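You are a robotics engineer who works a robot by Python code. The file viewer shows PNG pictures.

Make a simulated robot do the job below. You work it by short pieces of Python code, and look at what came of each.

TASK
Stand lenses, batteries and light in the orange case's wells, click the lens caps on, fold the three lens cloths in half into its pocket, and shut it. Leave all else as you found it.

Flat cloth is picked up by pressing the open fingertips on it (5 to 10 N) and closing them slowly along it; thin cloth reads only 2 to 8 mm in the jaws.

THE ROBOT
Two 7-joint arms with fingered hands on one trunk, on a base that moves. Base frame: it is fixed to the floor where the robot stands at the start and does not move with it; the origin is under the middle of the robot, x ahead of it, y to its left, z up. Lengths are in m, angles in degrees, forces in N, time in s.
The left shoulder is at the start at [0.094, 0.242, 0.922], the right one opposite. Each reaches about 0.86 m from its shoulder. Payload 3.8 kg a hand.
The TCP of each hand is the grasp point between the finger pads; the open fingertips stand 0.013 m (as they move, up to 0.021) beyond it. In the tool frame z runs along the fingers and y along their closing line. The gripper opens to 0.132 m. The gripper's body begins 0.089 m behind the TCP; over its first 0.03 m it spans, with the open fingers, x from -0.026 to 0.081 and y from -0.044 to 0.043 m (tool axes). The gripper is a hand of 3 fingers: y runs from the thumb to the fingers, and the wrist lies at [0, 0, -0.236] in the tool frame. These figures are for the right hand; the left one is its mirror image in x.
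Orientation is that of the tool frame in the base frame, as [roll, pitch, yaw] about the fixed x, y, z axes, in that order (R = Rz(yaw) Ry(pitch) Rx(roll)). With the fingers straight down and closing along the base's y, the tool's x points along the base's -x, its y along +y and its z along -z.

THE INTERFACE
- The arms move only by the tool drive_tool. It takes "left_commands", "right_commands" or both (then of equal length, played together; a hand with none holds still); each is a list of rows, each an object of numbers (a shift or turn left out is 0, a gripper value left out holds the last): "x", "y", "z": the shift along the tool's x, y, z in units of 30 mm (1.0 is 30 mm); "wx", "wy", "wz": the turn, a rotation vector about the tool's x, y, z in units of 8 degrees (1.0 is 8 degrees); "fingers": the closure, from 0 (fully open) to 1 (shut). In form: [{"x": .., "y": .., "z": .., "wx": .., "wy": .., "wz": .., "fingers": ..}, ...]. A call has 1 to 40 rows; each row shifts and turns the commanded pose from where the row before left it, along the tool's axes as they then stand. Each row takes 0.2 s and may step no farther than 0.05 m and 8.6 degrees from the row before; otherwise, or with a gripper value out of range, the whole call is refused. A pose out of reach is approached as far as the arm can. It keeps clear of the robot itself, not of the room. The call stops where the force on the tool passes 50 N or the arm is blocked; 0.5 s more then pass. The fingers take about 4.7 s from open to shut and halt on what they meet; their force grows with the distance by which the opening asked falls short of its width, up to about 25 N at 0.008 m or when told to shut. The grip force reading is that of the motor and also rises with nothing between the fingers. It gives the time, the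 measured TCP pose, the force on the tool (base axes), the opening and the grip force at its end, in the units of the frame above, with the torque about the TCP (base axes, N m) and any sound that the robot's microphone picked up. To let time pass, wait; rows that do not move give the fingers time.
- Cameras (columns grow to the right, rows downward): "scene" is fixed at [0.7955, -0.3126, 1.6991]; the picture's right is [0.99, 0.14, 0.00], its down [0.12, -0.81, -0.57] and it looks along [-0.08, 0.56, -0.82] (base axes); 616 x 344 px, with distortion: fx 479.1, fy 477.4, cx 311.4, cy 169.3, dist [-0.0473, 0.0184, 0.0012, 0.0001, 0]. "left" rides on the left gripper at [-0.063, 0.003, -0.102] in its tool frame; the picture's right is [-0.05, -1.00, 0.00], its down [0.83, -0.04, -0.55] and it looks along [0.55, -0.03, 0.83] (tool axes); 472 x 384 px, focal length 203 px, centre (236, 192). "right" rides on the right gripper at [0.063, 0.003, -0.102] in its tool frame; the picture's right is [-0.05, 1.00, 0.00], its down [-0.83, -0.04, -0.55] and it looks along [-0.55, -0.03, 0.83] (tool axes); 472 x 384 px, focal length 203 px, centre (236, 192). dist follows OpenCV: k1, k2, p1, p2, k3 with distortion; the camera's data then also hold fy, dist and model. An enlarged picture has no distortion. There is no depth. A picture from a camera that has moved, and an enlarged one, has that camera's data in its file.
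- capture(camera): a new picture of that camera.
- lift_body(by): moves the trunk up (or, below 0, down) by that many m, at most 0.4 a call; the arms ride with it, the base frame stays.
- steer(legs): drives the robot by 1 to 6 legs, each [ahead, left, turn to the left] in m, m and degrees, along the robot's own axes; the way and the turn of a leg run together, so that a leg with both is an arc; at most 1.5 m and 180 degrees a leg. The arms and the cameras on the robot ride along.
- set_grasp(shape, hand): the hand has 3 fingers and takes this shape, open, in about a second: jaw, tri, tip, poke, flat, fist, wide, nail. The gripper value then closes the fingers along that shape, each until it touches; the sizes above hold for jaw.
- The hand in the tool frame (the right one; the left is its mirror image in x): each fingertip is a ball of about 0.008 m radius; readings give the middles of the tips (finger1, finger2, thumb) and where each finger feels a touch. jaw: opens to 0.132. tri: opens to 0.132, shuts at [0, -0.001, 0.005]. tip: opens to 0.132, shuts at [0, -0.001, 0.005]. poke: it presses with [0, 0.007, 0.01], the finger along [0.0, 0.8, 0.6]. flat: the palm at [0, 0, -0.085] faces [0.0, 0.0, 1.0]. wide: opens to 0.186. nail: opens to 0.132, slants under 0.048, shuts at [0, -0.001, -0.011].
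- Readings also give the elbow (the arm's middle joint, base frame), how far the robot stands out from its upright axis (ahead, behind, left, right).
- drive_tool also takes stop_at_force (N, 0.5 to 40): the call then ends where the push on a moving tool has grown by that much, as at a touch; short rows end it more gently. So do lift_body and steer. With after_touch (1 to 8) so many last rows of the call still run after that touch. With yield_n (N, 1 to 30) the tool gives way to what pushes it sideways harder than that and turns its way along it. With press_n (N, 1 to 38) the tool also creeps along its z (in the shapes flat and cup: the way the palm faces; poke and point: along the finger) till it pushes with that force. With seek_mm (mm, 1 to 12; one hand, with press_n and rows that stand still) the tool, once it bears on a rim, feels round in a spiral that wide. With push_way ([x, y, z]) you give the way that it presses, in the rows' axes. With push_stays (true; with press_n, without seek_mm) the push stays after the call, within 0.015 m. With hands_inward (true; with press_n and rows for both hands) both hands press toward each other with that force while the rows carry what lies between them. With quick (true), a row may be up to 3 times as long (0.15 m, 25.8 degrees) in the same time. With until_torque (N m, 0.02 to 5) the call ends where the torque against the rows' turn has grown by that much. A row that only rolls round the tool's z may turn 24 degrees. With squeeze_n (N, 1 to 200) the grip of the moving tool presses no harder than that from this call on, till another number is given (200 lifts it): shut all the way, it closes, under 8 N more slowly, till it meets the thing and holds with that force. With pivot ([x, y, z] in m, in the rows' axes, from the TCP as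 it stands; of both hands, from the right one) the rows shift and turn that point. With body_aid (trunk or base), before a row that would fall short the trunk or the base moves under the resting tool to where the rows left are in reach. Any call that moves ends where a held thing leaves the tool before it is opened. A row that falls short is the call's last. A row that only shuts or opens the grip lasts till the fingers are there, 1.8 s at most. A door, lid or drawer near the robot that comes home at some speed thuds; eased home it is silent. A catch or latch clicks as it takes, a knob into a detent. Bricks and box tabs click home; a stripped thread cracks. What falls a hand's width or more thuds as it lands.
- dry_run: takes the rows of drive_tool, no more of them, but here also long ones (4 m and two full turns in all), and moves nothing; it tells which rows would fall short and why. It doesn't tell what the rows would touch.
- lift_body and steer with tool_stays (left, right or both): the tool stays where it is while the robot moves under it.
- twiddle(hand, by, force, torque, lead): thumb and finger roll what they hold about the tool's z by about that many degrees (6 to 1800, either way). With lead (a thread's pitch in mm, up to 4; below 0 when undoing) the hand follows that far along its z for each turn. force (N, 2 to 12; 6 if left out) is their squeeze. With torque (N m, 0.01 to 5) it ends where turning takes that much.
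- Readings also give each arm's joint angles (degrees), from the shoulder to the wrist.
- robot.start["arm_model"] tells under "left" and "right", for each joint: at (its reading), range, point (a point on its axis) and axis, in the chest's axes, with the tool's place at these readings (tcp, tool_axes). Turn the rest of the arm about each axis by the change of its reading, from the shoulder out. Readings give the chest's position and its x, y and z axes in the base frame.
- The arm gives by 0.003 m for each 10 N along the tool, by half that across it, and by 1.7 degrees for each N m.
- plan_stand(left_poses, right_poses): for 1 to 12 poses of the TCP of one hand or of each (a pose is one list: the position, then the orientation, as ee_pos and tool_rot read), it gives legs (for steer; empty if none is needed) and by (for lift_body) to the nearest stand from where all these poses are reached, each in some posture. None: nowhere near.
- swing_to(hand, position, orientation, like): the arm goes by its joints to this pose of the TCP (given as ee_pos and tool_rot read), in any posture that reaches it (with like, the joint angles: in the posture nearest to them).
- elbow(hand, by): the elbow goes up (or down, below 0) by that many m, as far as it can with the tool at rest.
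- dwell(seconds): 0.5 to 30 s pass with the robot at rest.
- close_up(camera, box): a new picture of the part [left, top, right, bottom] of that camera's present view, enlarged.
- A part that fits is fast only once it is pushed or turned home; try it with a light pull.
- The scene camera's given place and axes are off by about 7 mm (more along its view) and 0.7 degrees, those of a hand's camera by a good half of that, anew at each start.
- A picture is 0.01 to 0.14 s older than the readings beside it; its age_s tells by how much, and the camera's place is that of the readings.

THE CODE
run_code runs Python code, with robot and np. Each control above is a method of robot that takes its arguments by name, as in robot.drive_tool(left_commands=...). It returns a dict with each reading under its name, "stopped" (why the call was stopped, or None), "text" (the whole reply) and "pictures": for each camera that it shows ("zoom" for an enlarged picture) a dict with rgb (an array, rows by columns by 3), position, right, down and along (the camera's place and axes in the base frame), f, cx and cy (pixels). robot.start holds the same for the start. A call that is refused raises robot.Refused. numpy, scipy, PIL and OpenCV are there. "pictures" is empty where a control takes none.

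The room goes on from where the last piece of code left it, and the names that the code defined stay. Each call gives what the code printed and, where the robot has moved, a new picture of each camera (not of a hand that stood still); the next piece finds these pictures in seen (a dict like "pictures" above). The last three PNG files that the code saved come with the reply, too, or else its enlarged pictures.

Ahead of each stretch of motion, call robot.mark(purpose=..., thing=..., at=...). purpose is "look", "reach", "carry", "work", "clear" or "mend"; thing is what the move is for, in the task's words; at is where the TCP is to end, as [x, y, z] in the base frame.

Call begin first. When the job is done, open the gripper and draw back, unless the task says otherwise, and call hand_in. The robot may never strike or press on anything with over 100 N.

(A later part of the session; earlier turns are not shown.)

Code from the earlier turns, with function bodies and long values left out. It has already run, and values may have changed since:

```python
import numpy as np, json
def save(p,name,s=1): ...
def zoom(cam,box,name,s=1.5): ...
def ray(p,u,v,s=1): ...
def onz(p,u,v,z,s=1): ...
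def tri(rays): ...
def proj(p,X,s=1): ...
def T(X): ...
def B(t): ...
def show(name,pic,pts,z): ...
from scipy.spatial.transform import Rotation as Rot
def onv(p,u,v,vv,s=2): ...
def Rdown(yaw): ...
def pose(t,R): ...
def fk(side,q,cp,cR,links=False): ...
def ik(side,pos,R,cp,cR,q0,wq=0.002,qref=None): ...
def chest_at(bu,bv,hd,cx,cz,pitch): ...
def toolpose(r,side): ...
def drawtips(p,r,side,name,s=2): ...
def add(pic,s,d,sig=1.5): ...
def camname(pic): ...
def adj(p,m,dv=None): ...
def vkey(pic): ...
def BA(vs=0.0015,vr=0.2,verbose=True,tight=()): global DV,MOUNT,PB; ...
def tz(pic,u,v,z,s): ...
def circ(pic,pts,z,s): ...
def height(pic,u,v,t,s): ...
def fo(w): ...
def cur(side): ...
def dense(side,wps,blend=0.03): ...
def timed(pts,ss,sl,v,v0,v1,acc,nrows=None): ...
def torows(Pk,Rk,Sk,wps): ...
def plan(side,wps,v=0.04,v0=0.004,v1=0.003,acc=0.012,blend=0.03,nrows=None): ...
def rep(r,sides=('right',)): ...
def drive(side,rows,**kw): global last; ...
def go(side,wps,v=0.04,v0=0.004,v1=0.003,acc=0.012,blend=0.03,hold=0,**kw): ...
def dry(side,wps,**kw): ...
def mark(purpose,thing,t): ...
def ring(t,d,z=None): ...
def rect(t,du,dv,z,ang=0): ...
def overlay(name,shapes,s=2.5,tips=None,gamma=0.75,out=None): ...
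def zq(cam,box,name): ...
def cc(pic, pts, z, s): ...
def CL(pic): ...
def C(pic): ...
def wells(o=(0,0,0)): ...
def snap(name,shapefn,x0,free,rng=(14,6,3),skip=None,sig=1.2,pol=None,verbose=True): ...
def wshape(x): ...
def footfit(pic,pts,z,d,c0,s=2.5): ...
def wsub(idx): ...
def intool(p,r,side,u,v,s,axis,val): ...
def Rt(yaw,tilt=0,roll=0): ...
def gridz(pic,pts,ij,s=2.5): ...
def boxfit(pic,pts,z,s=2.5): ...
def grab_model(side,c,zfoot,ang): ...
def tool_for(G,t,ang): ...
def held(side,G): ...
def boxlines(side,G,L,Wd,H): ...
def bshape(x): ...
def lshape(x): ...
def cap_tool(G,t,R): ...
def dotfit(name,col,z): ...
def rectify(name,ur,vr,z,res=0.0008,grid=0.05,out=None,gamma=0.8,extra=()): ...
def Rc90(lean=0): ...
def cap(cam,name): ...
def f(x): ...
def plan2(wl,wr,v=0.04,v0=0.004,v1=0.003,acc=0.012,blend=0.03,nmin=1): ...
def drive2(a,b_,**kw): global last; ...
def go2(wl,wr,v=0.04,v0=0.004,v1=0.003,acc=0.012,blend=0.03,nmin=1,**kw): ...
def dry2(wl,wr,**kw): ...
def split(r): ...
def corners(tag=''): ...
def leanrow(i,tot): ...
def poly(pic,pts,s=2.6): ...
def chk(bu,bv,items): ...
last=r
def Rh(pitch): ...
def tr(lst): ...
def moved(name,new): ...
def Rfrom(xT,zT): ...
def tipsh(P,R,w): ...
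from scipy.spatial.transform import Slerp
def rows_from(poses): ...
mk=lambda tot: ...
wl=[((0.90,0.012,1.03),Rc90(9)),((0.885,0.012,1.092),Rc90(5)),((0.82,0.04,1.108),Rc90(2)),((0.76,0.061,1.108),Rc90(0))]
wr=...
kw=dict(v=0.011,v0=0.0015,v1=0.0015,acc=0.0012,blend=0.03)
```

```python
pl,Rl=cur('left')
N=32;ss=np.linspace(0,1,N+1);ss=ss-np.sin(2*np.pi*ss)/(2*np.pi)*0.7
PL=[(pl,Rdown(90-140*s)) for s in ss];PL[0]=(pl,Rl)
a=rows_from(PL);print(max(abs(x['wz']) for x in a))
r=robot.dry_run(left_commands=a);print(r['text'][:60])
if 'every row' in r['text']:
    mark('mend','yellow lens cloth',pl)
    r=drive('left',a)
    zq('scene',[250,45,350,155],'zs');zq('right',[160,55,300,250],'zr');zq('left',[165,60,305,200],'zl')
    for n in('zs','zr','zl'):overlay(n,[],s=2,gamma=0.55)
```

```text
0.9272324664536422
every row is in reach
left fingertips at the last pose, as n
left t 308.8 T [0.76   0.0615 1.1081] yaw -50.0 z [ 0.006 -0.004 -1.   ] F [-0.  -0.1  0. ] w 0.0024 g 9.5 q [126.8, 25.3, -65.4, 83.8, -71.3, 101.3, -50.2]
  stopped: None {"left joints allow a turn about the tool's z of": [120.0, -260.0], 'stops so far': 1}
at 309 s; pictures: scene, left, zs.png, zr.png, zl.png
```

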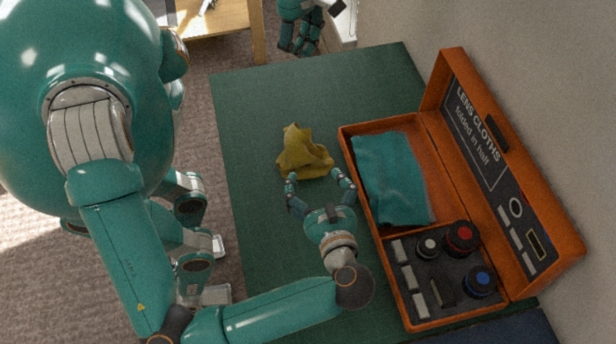

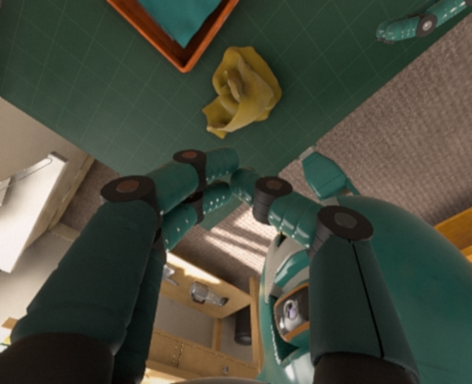

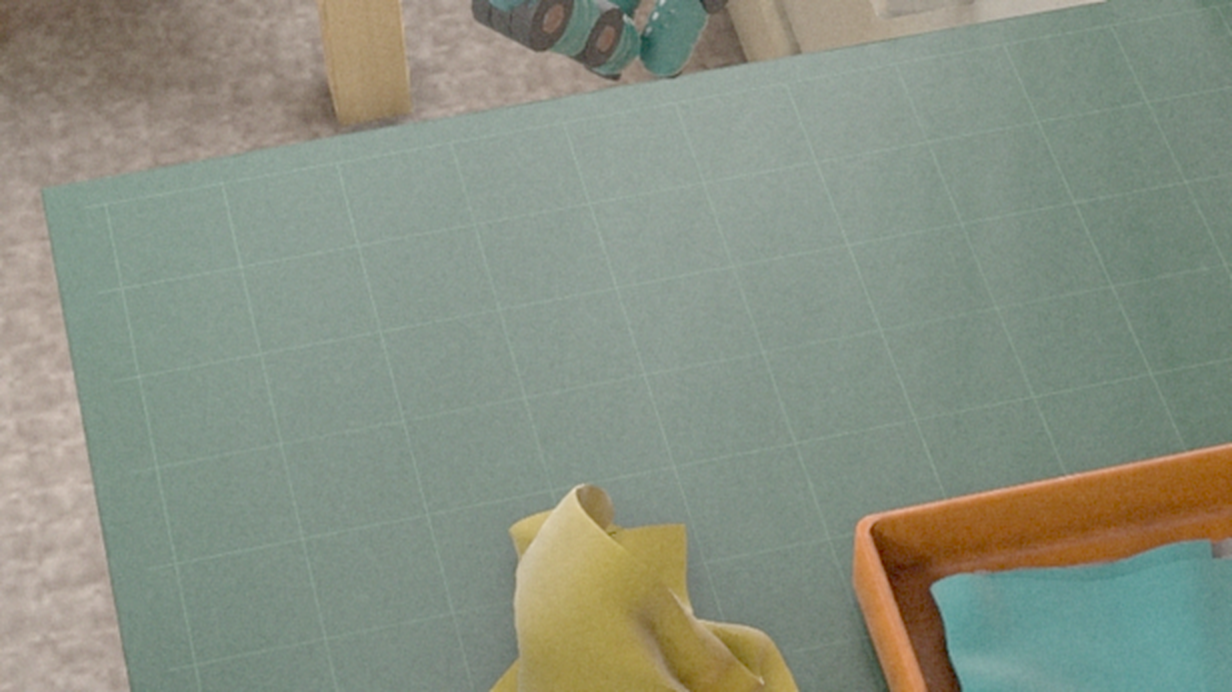

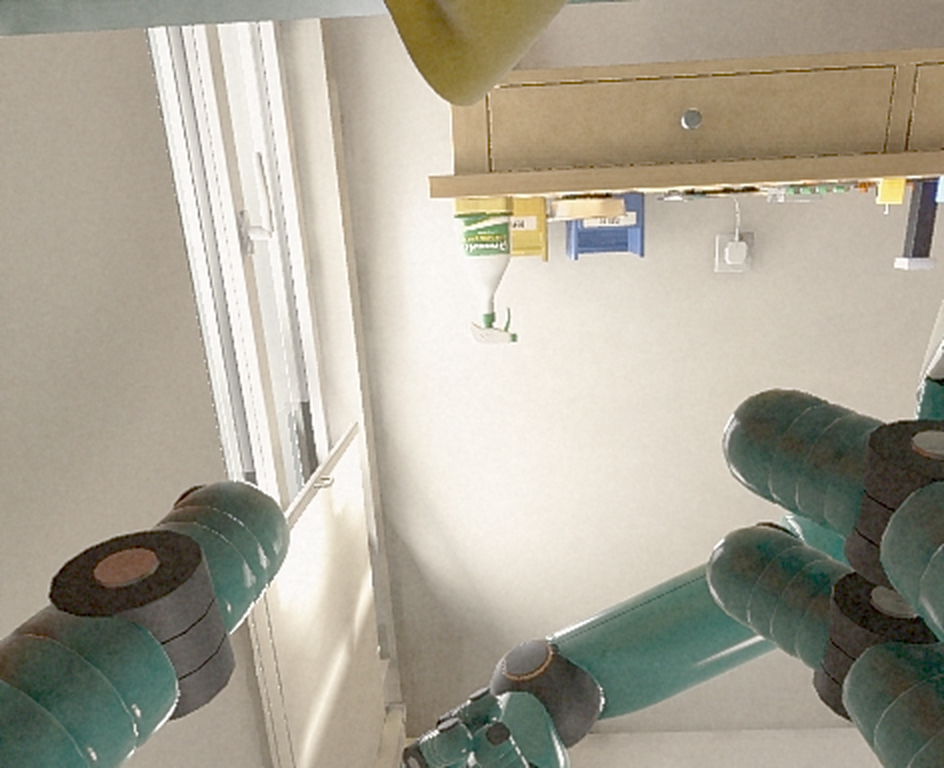

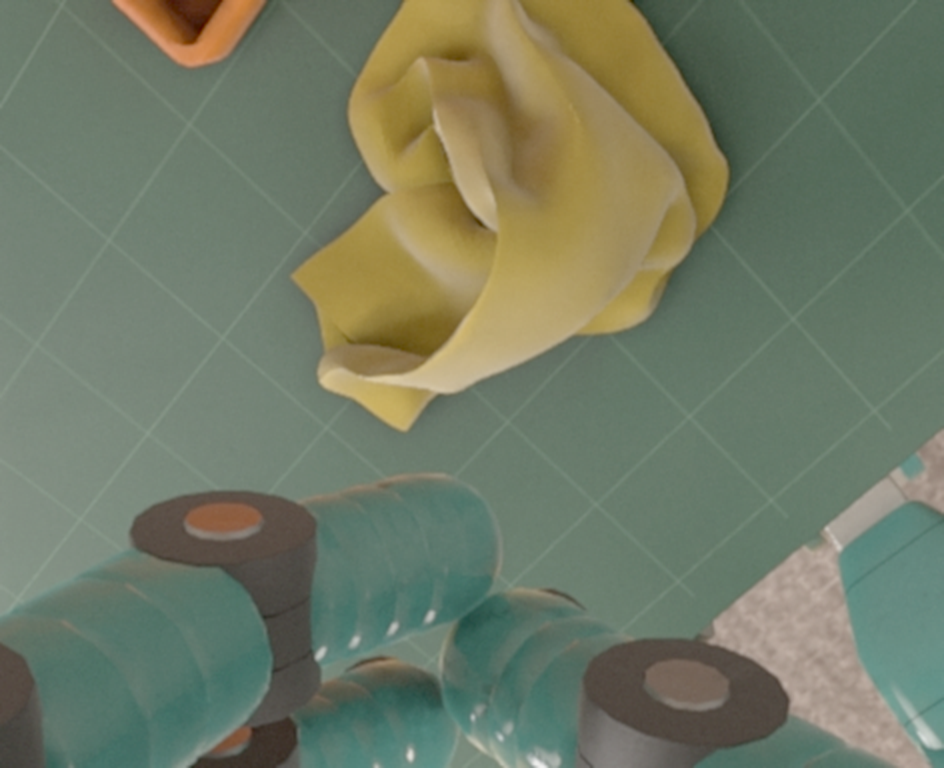

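```python
print(last.get('heard'))
zq('scene',[268,112,345,188],'zs');zq('right',[165,0,315,90],'zr');zq('left',[190,35,295,150],'zl')
for n in('zs','zr','zl'):overlay(n,[],s=2,gamma=0.55)
```

```text
None
at 309 s; pictures: zs.png, zr.png, zl.png
```

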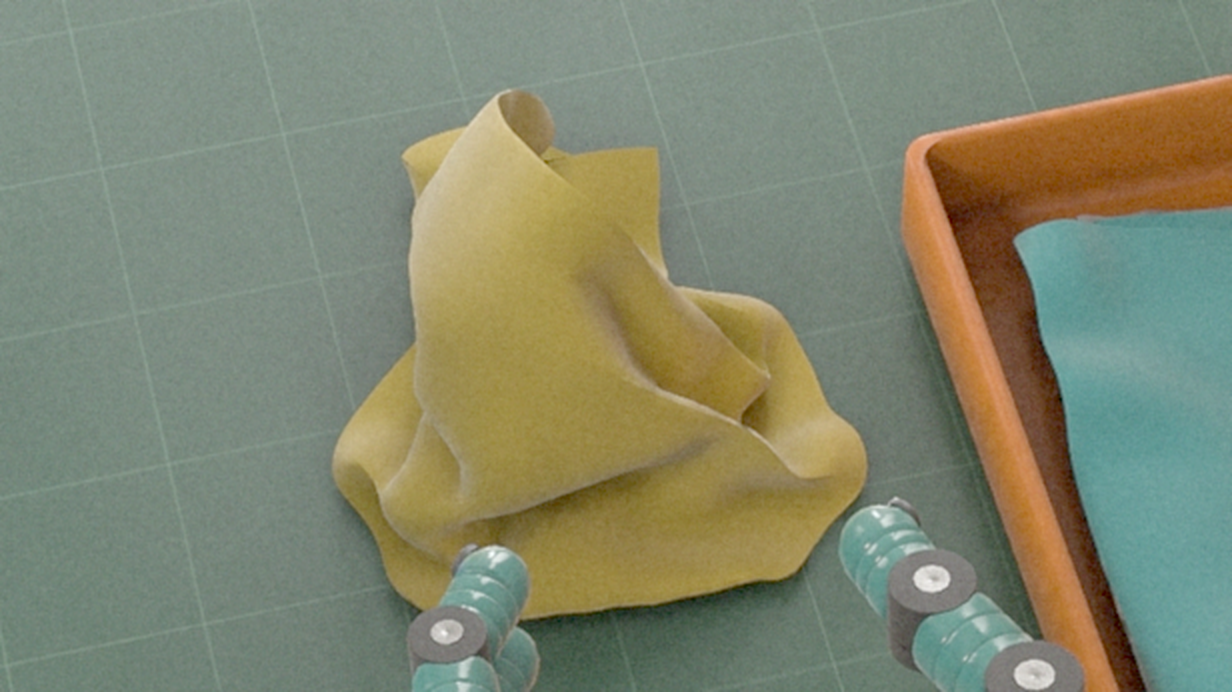

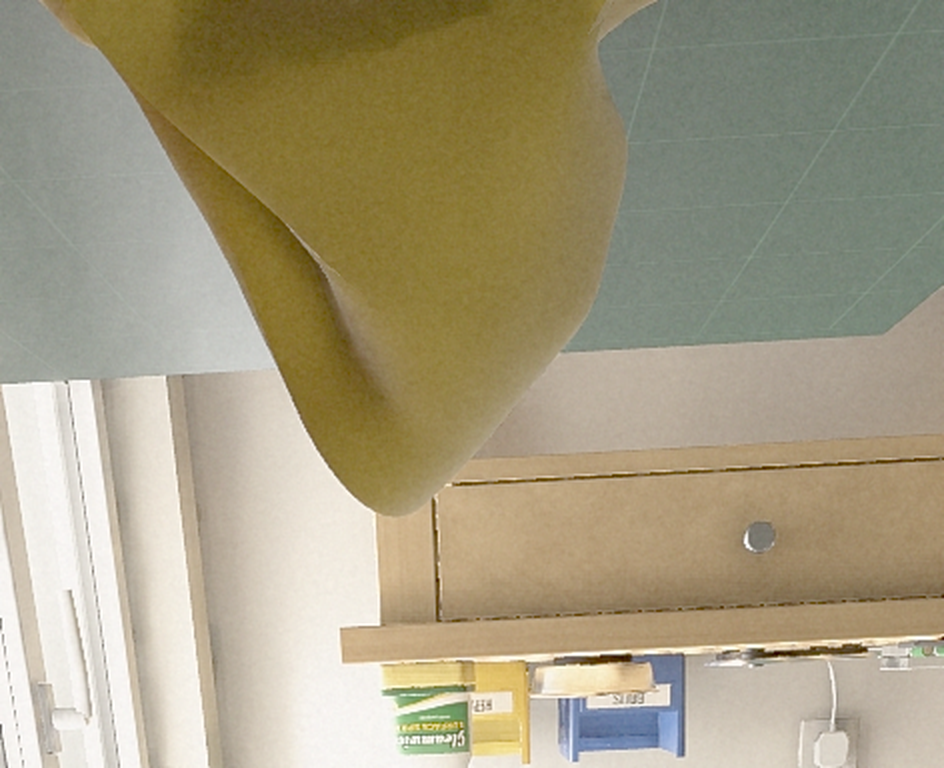

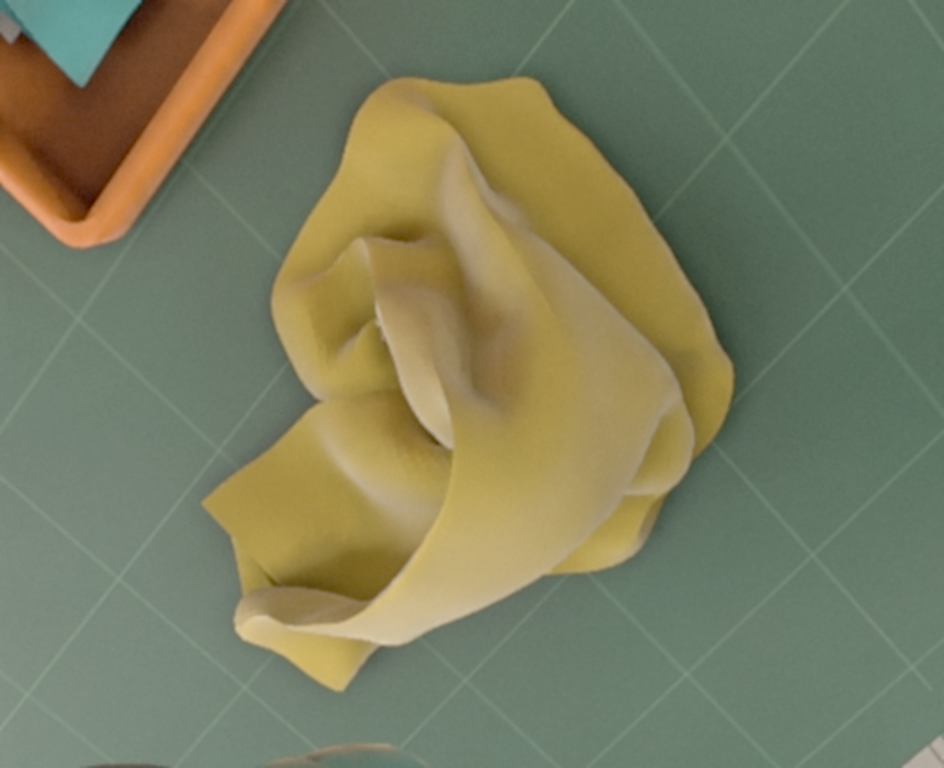

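```python
print('cornerA',tr([('zs',658,148,2),('zl',203,502,2)]))
print('cornerB',tr([('zs',402,157,2),('zl',340,690,2)]))
print('apex',tr([('zs',510,92,2),('zl',238,620,2)]))
print('peak',tr([('zs',585,200,2),('zl',400,590,2)]), tr([('zs',560,230,2),('zr',390,515,2)]))
print('kink',tr([('zs',768,375,2),('zl',362,240,2)]))
print('kink2',tr([('zs',657,392,2),('zl',530,235,2)]))
print('kink3',tr([('zs',465,500,2),('zl',680,390,2)]))
print('edge',tr([('zs',668,278,2),('zl',320,402,2)]))
rectify('zl',(0.64,0.88),(-0.06,0.18),0.80,res=0.0003,out='zl_top')
rectify('zs',(0.64,0.88),(-0.06,0.18),0.80,res=0.0003,out='zs_top')
```

```text
cornerA (array([0.7918, 0.1187, 0.8096]), array([0.0017, 0.0017]))
cornerB (array([0.7275, 0.1348, 0.8062]), array([0.0007, 0.0007]))
apex (array([0.7611, 0.1372, 0.8183]), array([0.0029, 0.0029]))
peak (array([0.7526, 0.0847, 0.8489]), array([0.0141, 0.0141])) (array([0.753 , 0.0473, 0.8754]), array([0.0015, 0.0015]))
kink (array([0.8006, 0.0416, 0.8076]), array([0.002, 0.002]))
kink2 (array([0.769 , 0.0139, 0.8474]), array([0.0021, 0.0021]))
kink3 (array([0.7173, 0.0109, 0.825 ]), array([0.0005, 0.0005]))
edge (array([0.784 , 0.0775, 0.8081]), array([0.0017, 0.0017]))
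at 309 s; pictures: zl_top.png, zs_top.png
```

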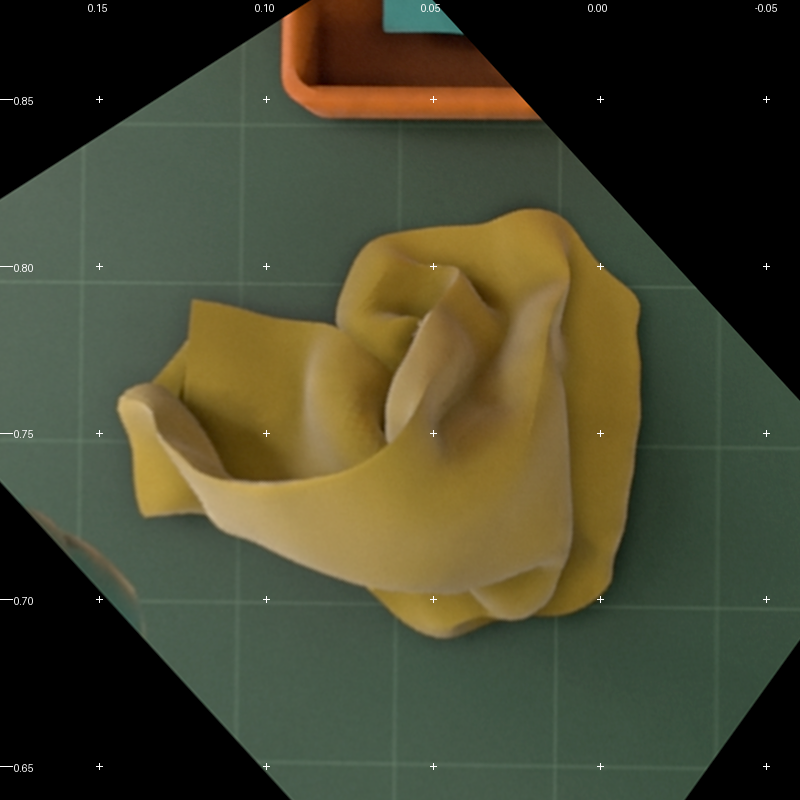

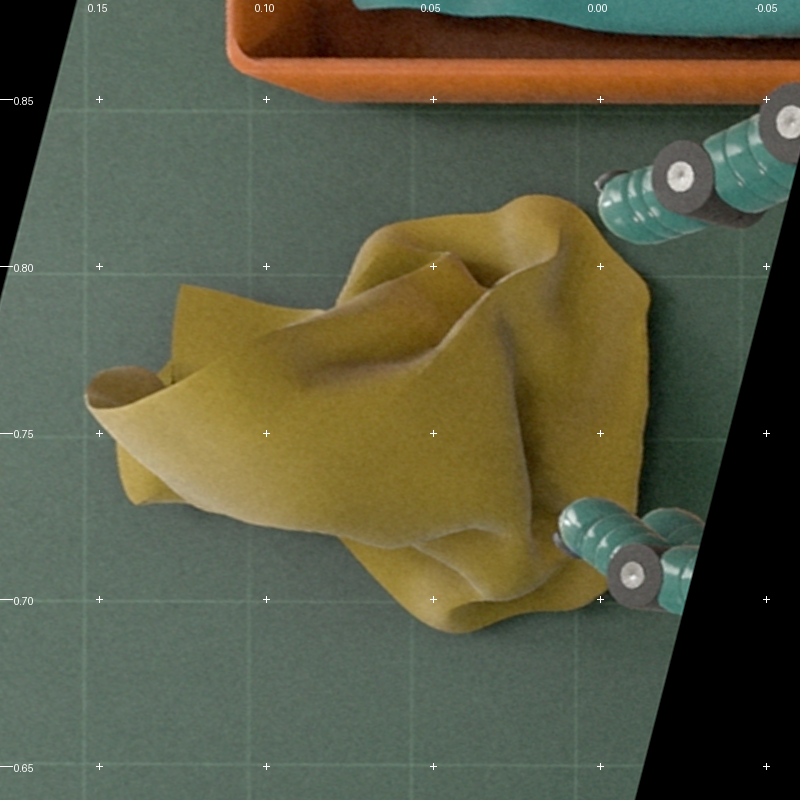

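```python
wl=[((0.755,0.085,0.945),Rc90(0),fo(0.05))]
dry('left',wl)
mark('mend','yellow lens cloth',wl[-1][0])
r=go('left',wl,v=0.03)
zq('left',[140,70,340,290],'zl2');cap('left','l1')
overlay('zl2',[],s=2,gamma=0.6);overlay('l1',[],s=2)
```

```text
22 every row is in reach
left fingertips at the last pose, as now bent (base frame): [[0.661, 0.369, 0.941], [0.667, 0.346, 0.94], [0.674, 0.361, 0.945]]
left t 313.4 T [0.7543 0.0847 0.9451] yaw 90.0 z [-0.005 -0.002 -1.   ] F [-0.1 -0.3  0.2] w 0.0504 g 0.1 q [122.9, 28.7, -88.7, 98.7, -74.3, 75.5, 92.7]
  stopped: None {"left joints allow a turn about the tool's z of": [260.0, -140.0], 'stops so far': 1}
at 313 s; pictures: scene, left, zl2.png, l1.png
```

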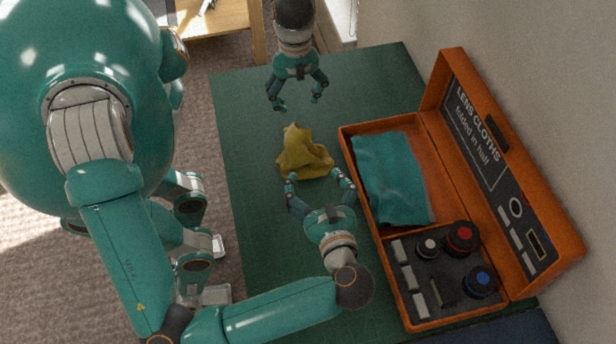

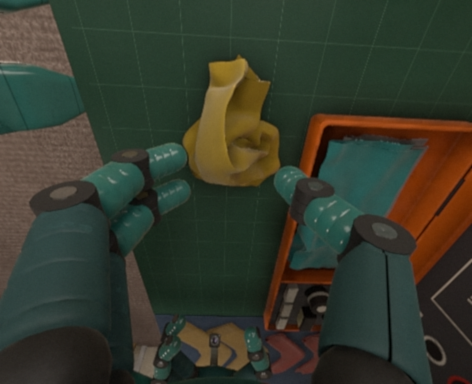

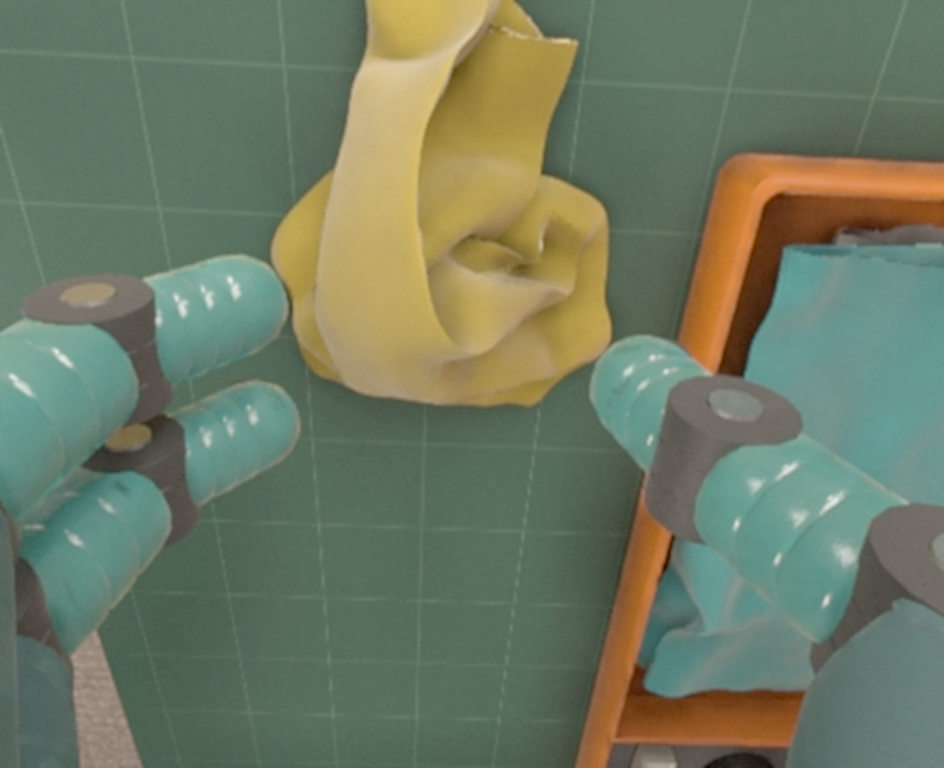

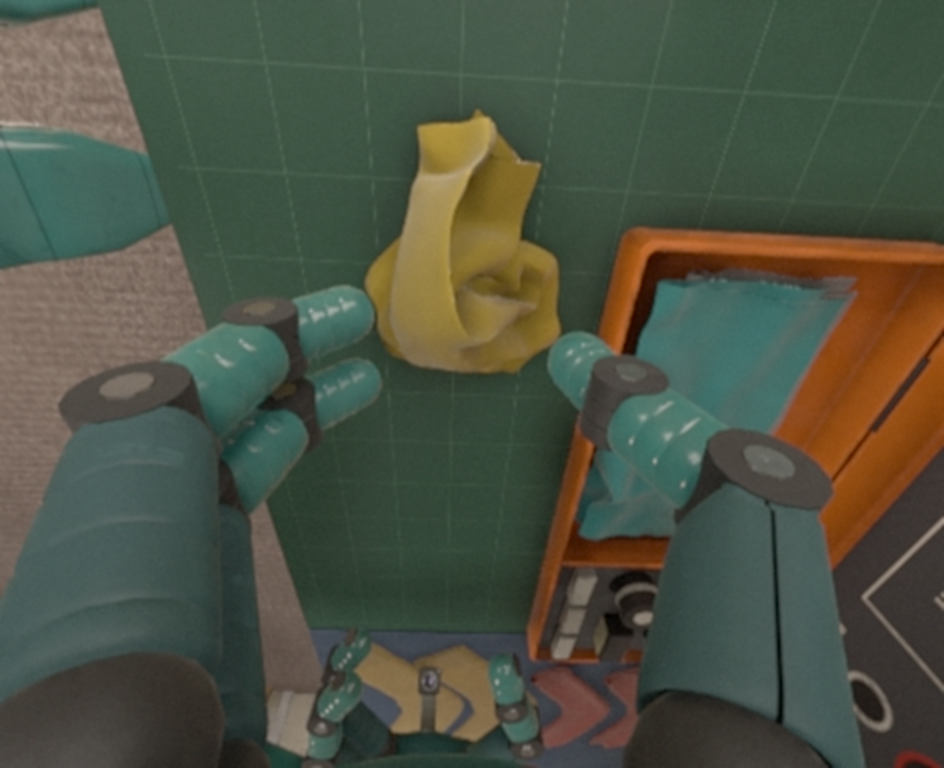

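```python
zq('left',[195,45,280,115],'zl3');zq('left',[190,110,285,190],'zl4');zq('scene',[345,120,445,235],'zs2')
overlay('zl3',[],s=2,gamma=0.6);overlay('zl4',[],s=2,gamma=0.6);overlay('zs2',[],s=2,gamma=0.6)
```

```text
at 313 s; pictures: zl3.png, zl4.png, zs2.png
```

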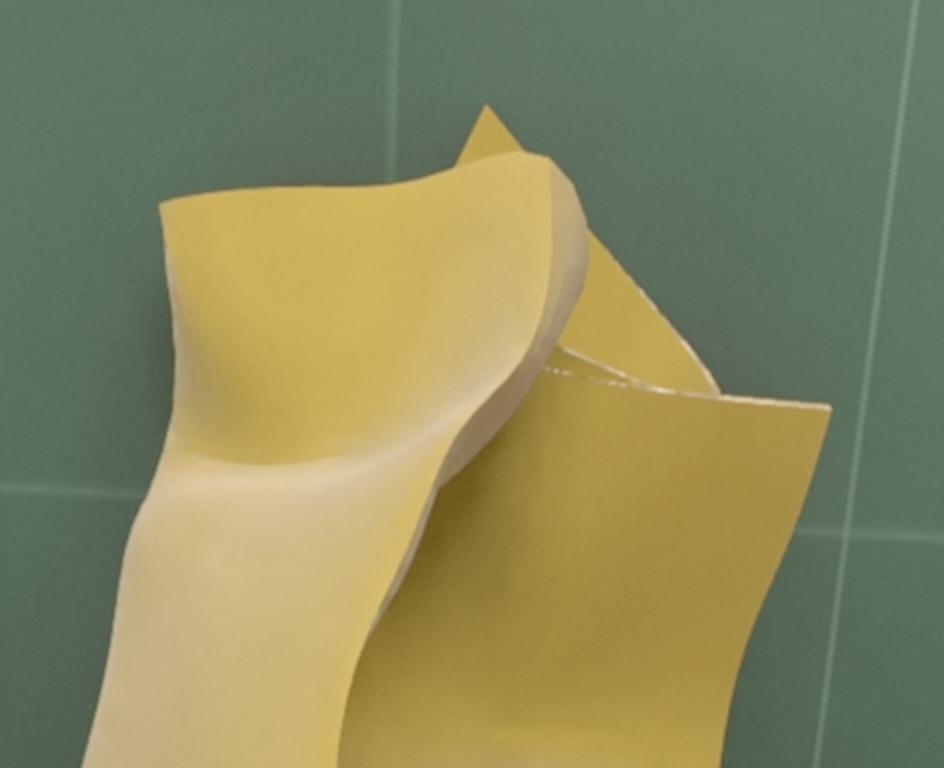

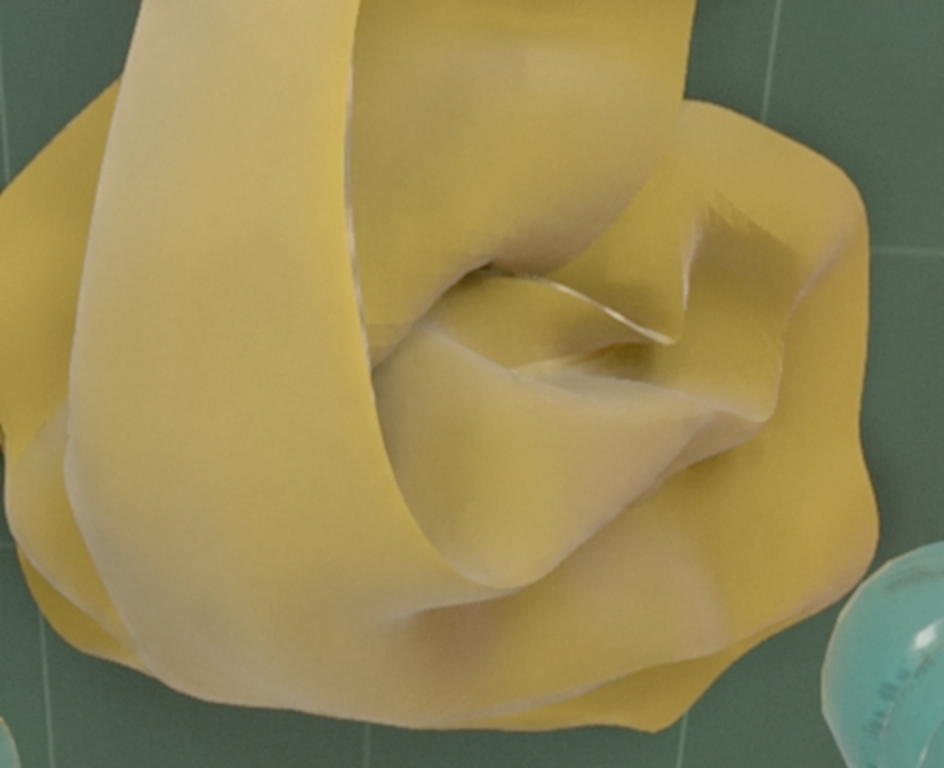

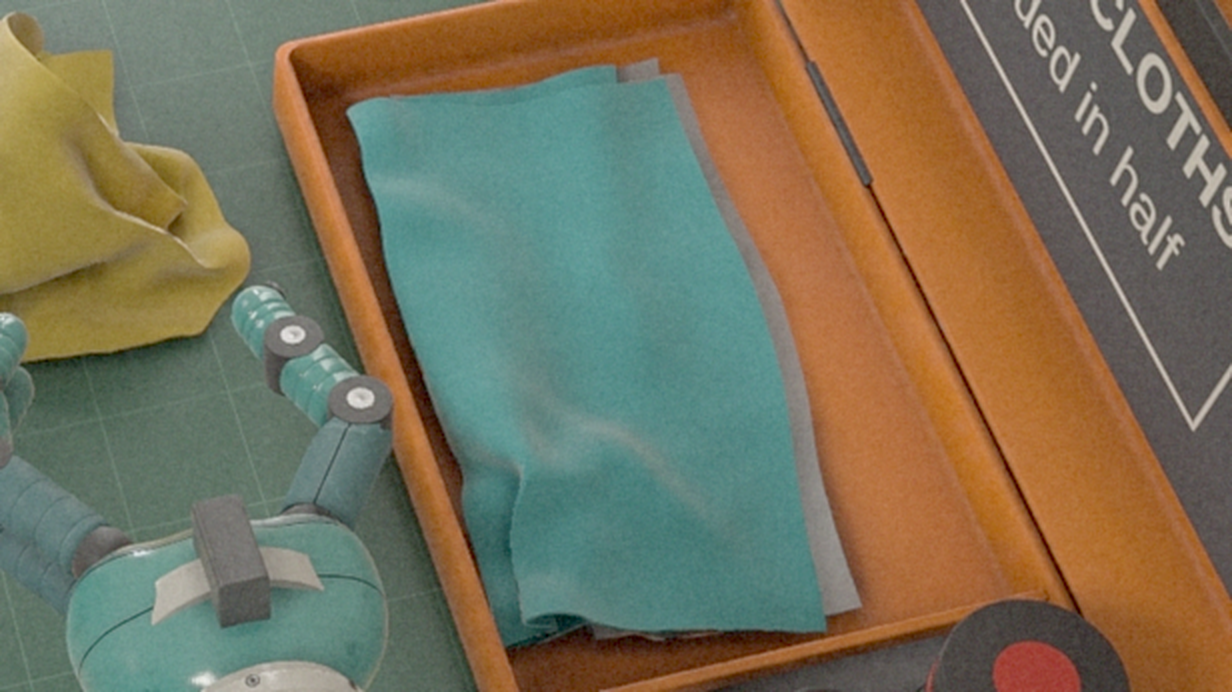

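```python
print('B',tr([('zl',340,690,2),('zl3',160,205,2)]))
print('A',tr([('zl',203,502,2),('zl3',830,405,2)]))
print('apex',tr([('zl',238,620,2),('zl3',548,160,2)]))
print('crease end',tr([('zl',400,643,2),('zl3',135,515,2)]))
print('peak',tr([('zl',452,420,2),('zl4',505,587,2)]),tr([('zl4',505,587,2),('zr',390,515,2)]))
print('kink',tr([('zl',362,240,2),('zl4',772,415,2)]))
print('tip',tr([('zl',378,320,2),('zl4',670,342,2)]))
print('dimple',tr([('zl',500,408,2),('zl4',395,620,2)]))
def epi(n1,pts,n2,poly,s=2):
    out=[]
    for x,y in pts:
        o,d=ray(C(n1),x,y,s);ts=np.linspace(0.1,0.35,1000);X=o+ts[:,None]*d;uv=proj(C(n2),X,s)
        P=np.array(poly,float);Q=np.concatenate([np.linspace(p,q,40) for p,q in zip(P[:-1],P[1:])])
        D=np.linalg.norm(uv[:,None]-Q[None],axis=2).min(1);ok=(X[:,2]>0.79)&(X[:,2]<0.89);D[~ok]=1e9;i=D.argmin()
        out.append(T(X[i]));print((x,y),T(X[i]),round(D[i],1))
    return np.array(out)
ridge=[(238,620),(262,617),(300,623),(345,617),(372,598),(405,565),(432,525),(447,485),(453,445),(447,400),(432,360),(405,320),(385,295)]
e1=epi('zl3',[(550,200),(545,300),(510,375),(455,440),(420,520),(365,640),(337,760)],'zl',ridge)
e2=epi('zl4',[(352,100),(348,200),(360,330),(385,460),(430,545),(500,587),(560,555),(640,490)],'zl',ridge)
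```

```text
B (array([0.7263, 0.1375, 0.7984]), array([0.0007, 0.0007]))
A (array([0.7911, 0.1232, 0.7965]), array([0.0013, 0.0013]))
apex (array([0.7625, 0.1425, 0.7968]), array([0.0007, 0.0007]))
crease end (array([0.724 , 0.1122, 0.807 ]), array([0.0008, 0.0008]))
peak (array([0.7618, 0.0519, 0.8697]), array([0.0017, 0.0017])) (array([0.7589, 0.0556, 0.8751]), array([0.0042, 0.0042]))
kink (array([0.7999, 0.0431, 0.8003]), array([0.0012, 0.0012]))
tip (array([0.7848, 0.0538, 0.8031]), array([0.0012, 0.0012]))
dimple (array([0.7524, 0.0429, 0.8601]), array([0.0002, 0.0002]))
(550, 200) [0.7632 0.1398 0.8059] 2.2
(545, 300) [0.7627 0.1328 0.8227] 0.2
(510, 375) [0.7599 0.1275 0.8282] 0.4
(455, 440) [0.7554 0.1228 0.8331] 0.2
(420, 520) [0.7527 0.1177 0.842 ] 0.2
(365, 640) [0.7486 0.1097 0.8499] 0.4
(337, 760) [0.7468 0.102  0.8579] 0.1
(352, 100) [0.7469 0.0981 0.8632] 0.2
(348, 200) [0.7437 0.0684 0.7955] 0.1
(360, 330) [0.7471 0.0668 0.8374] 0.2
(385, 460) [0.7508 0.0632 0.8639] 0.2
(430, 545) [0.7556 0.0563 0.8687] 0.1
(500, 587) [0.7631 0.05   0.8651] 0.2
(560, 555) [0.7701 0.0472 0.8515] 0.2
(640, 490) [0.7806 0.0464 0.832 ] 0.1
at 313 s; pictures: none, as the robot has not moved
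```

```python
Pg=np.array([0.741,0.079,0.852])
mark('mend','yellow lens cloth',Pg)
r=go('left',[((0.748,0.08,0.895),Rc90(-10),fo(0.044)),(Pg,Rc90(-10),fo(0.044))],v=0.015,acc=0.005)
zq('left',[150,60,330,250],'zl');zq('scene',[262,95,345,185],'zs')
overlay('zl',[],s=2,gamma=0.6);overlay('zs',[],s=2,gamma=0.6)
```

```text
left t 315.5 T [0.7406 0.0802 0.8516] yaw 90.1 z [-0.17   0.005 -0.985] F [-0.3 -0.5  0. ] w 0.0439 g 0.1 q [113.7, 23.6, -91.7, 92.1, -74.5, 72.9, 87.9]
  stopped: None {"left joints allow a turn about the tool's z of": [260.0, -140.0], 'stops so far': 1}
at 316 s; pictures: scene, left, zl.png, zs.png
```

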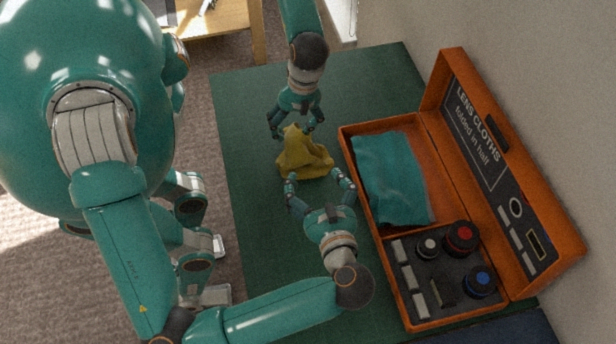

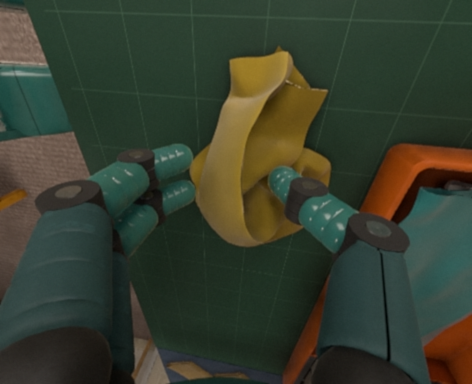

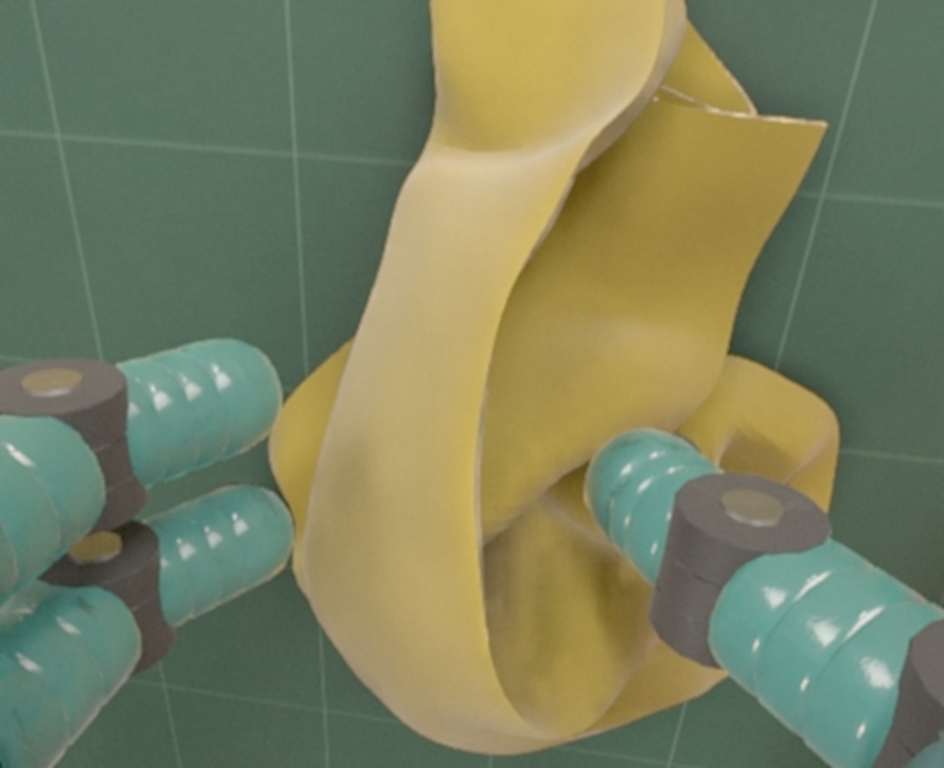

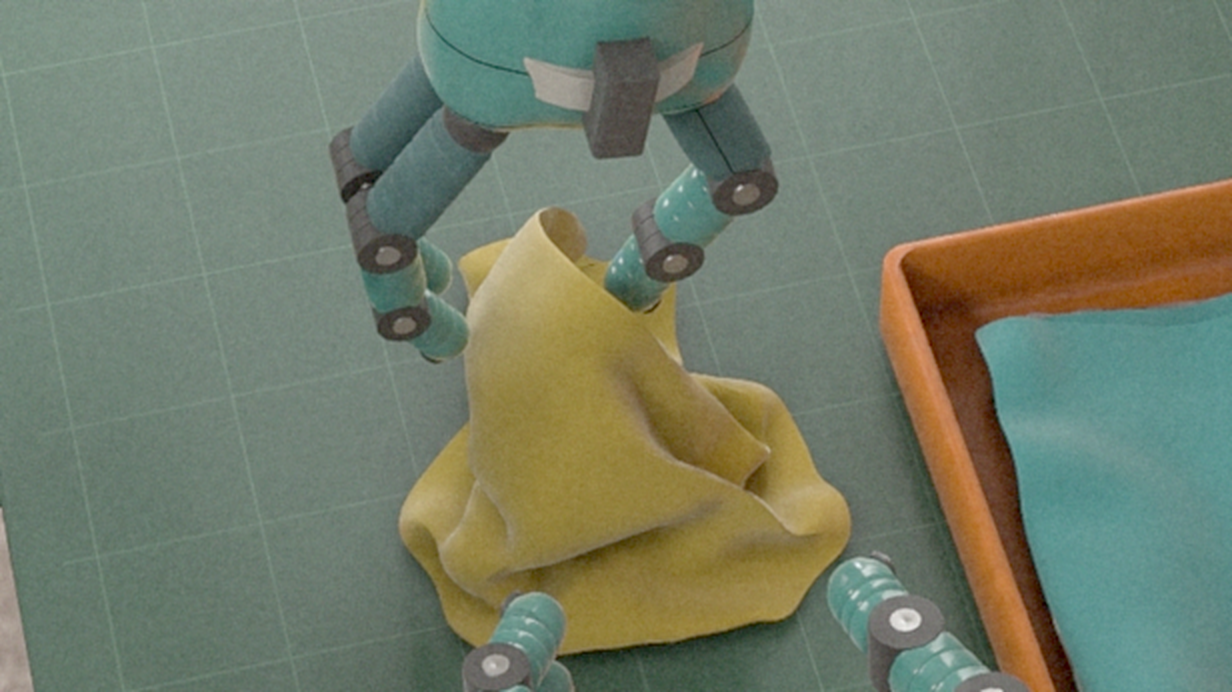

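```python
zq('left',[222,40,332,130],'zl3');zq('left',[205,130,285,250],'zl4')
overlay('zl3',[],s=2,gamma=0.7);overlay('zl4',[],s=2,gamma=0.7)
zq('scene',[280,115,315,150],'zs2');overlay('zs2',[],s=2,gamma=0.7)
```

```text
at 316 s; pictures: zl3.png, zl4.png, zs2.png
```

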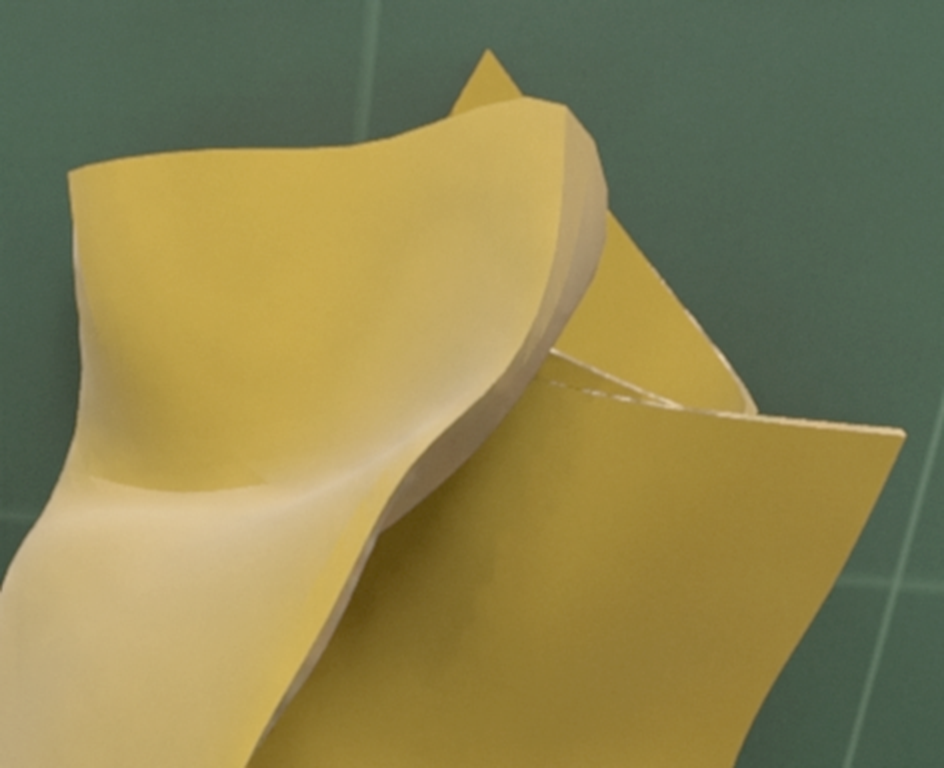

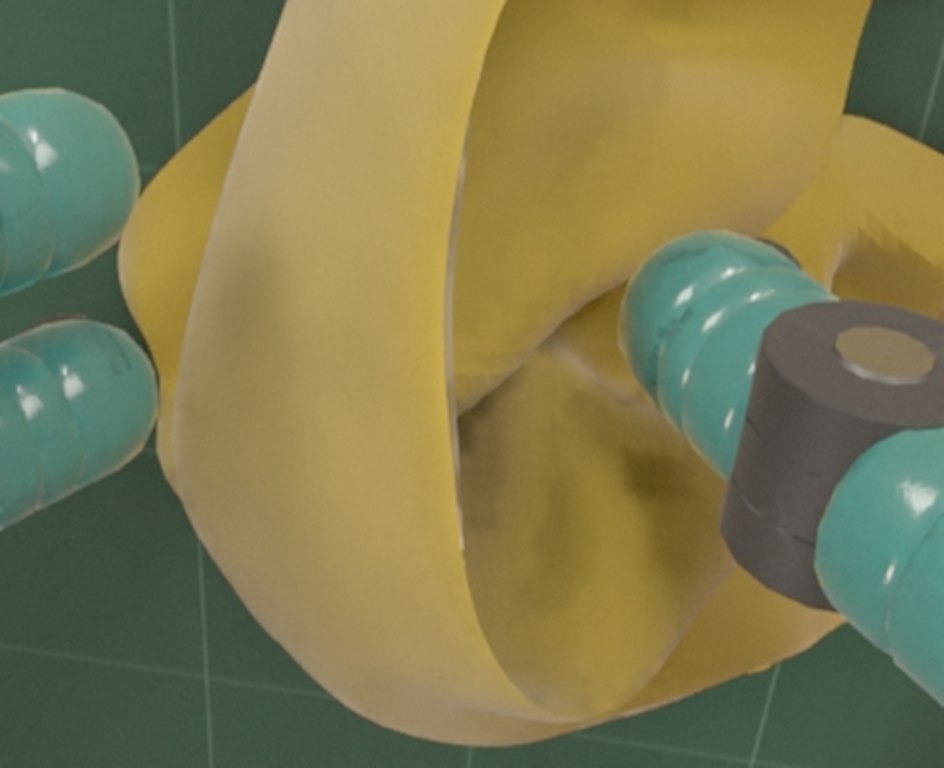

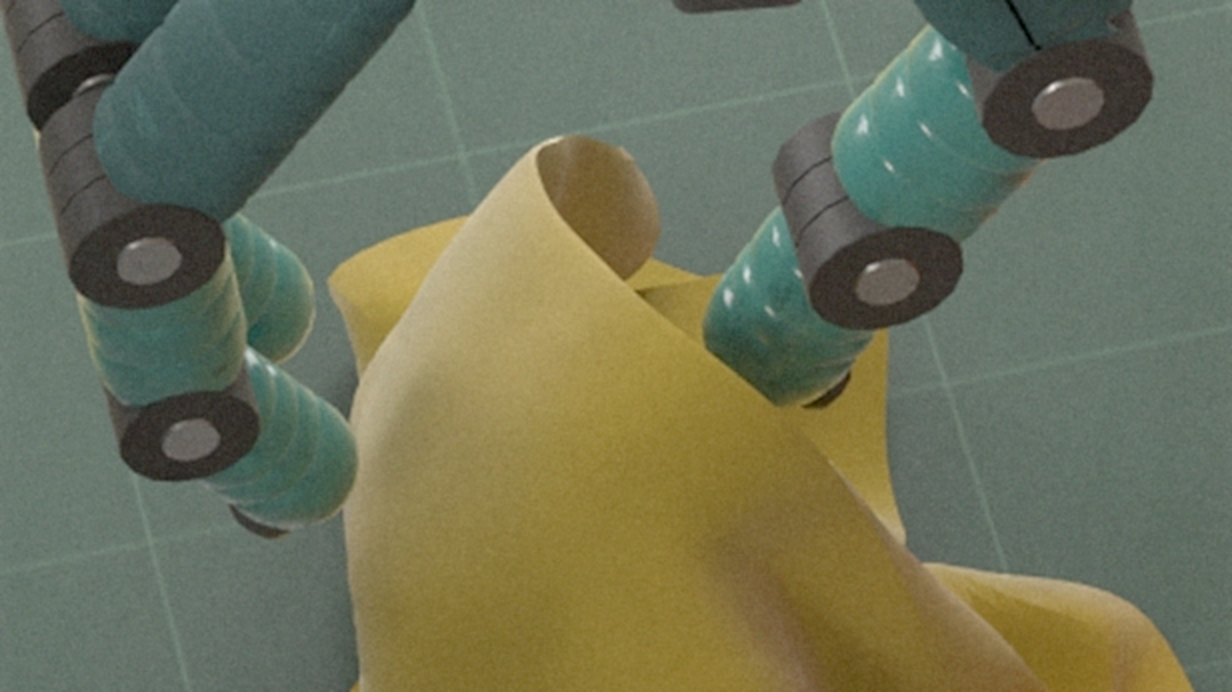

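```python
Rg=Rfrom((-0.28,-0.66,0.70),(-0.33,-0.62,-0.71))
Pg=np.array([0.7375,0.114,0.833])
Rm=Slerp([0,1],Rot.from_matrix([cur('left')[1],Rg]))(0.55).as_matrix()
wl=[((0.742,0.102,0.852),Rm,fo(0.046)),(Pg,Rg,fo(0.046))]
dry('left',wl)
sh=tipsh(Pg,Rg,0.046)
overlay('zl',sh,s=2,gamma=0.6);overlay('zs',sh,s=2,gamma=0.6)
print(T(B(Pg)+Rg@np.array([-0.063,0,-0.102])),T(B(Pg)+Rg@np.array([0,0,-0.236])))
```

```text
10 every row is in reach
left fingertips at the last pose, as now bent (base frame): [[0.612, 0.386, 0.822], [0.613, 0.369, 0.839], [0.673, 0.375, 0.828]]
[0.7887 0.2185 0.8618] [0.8152 0.2598 1.0015]
at 316 s; pictures: scene, zl.png, zs.png
```

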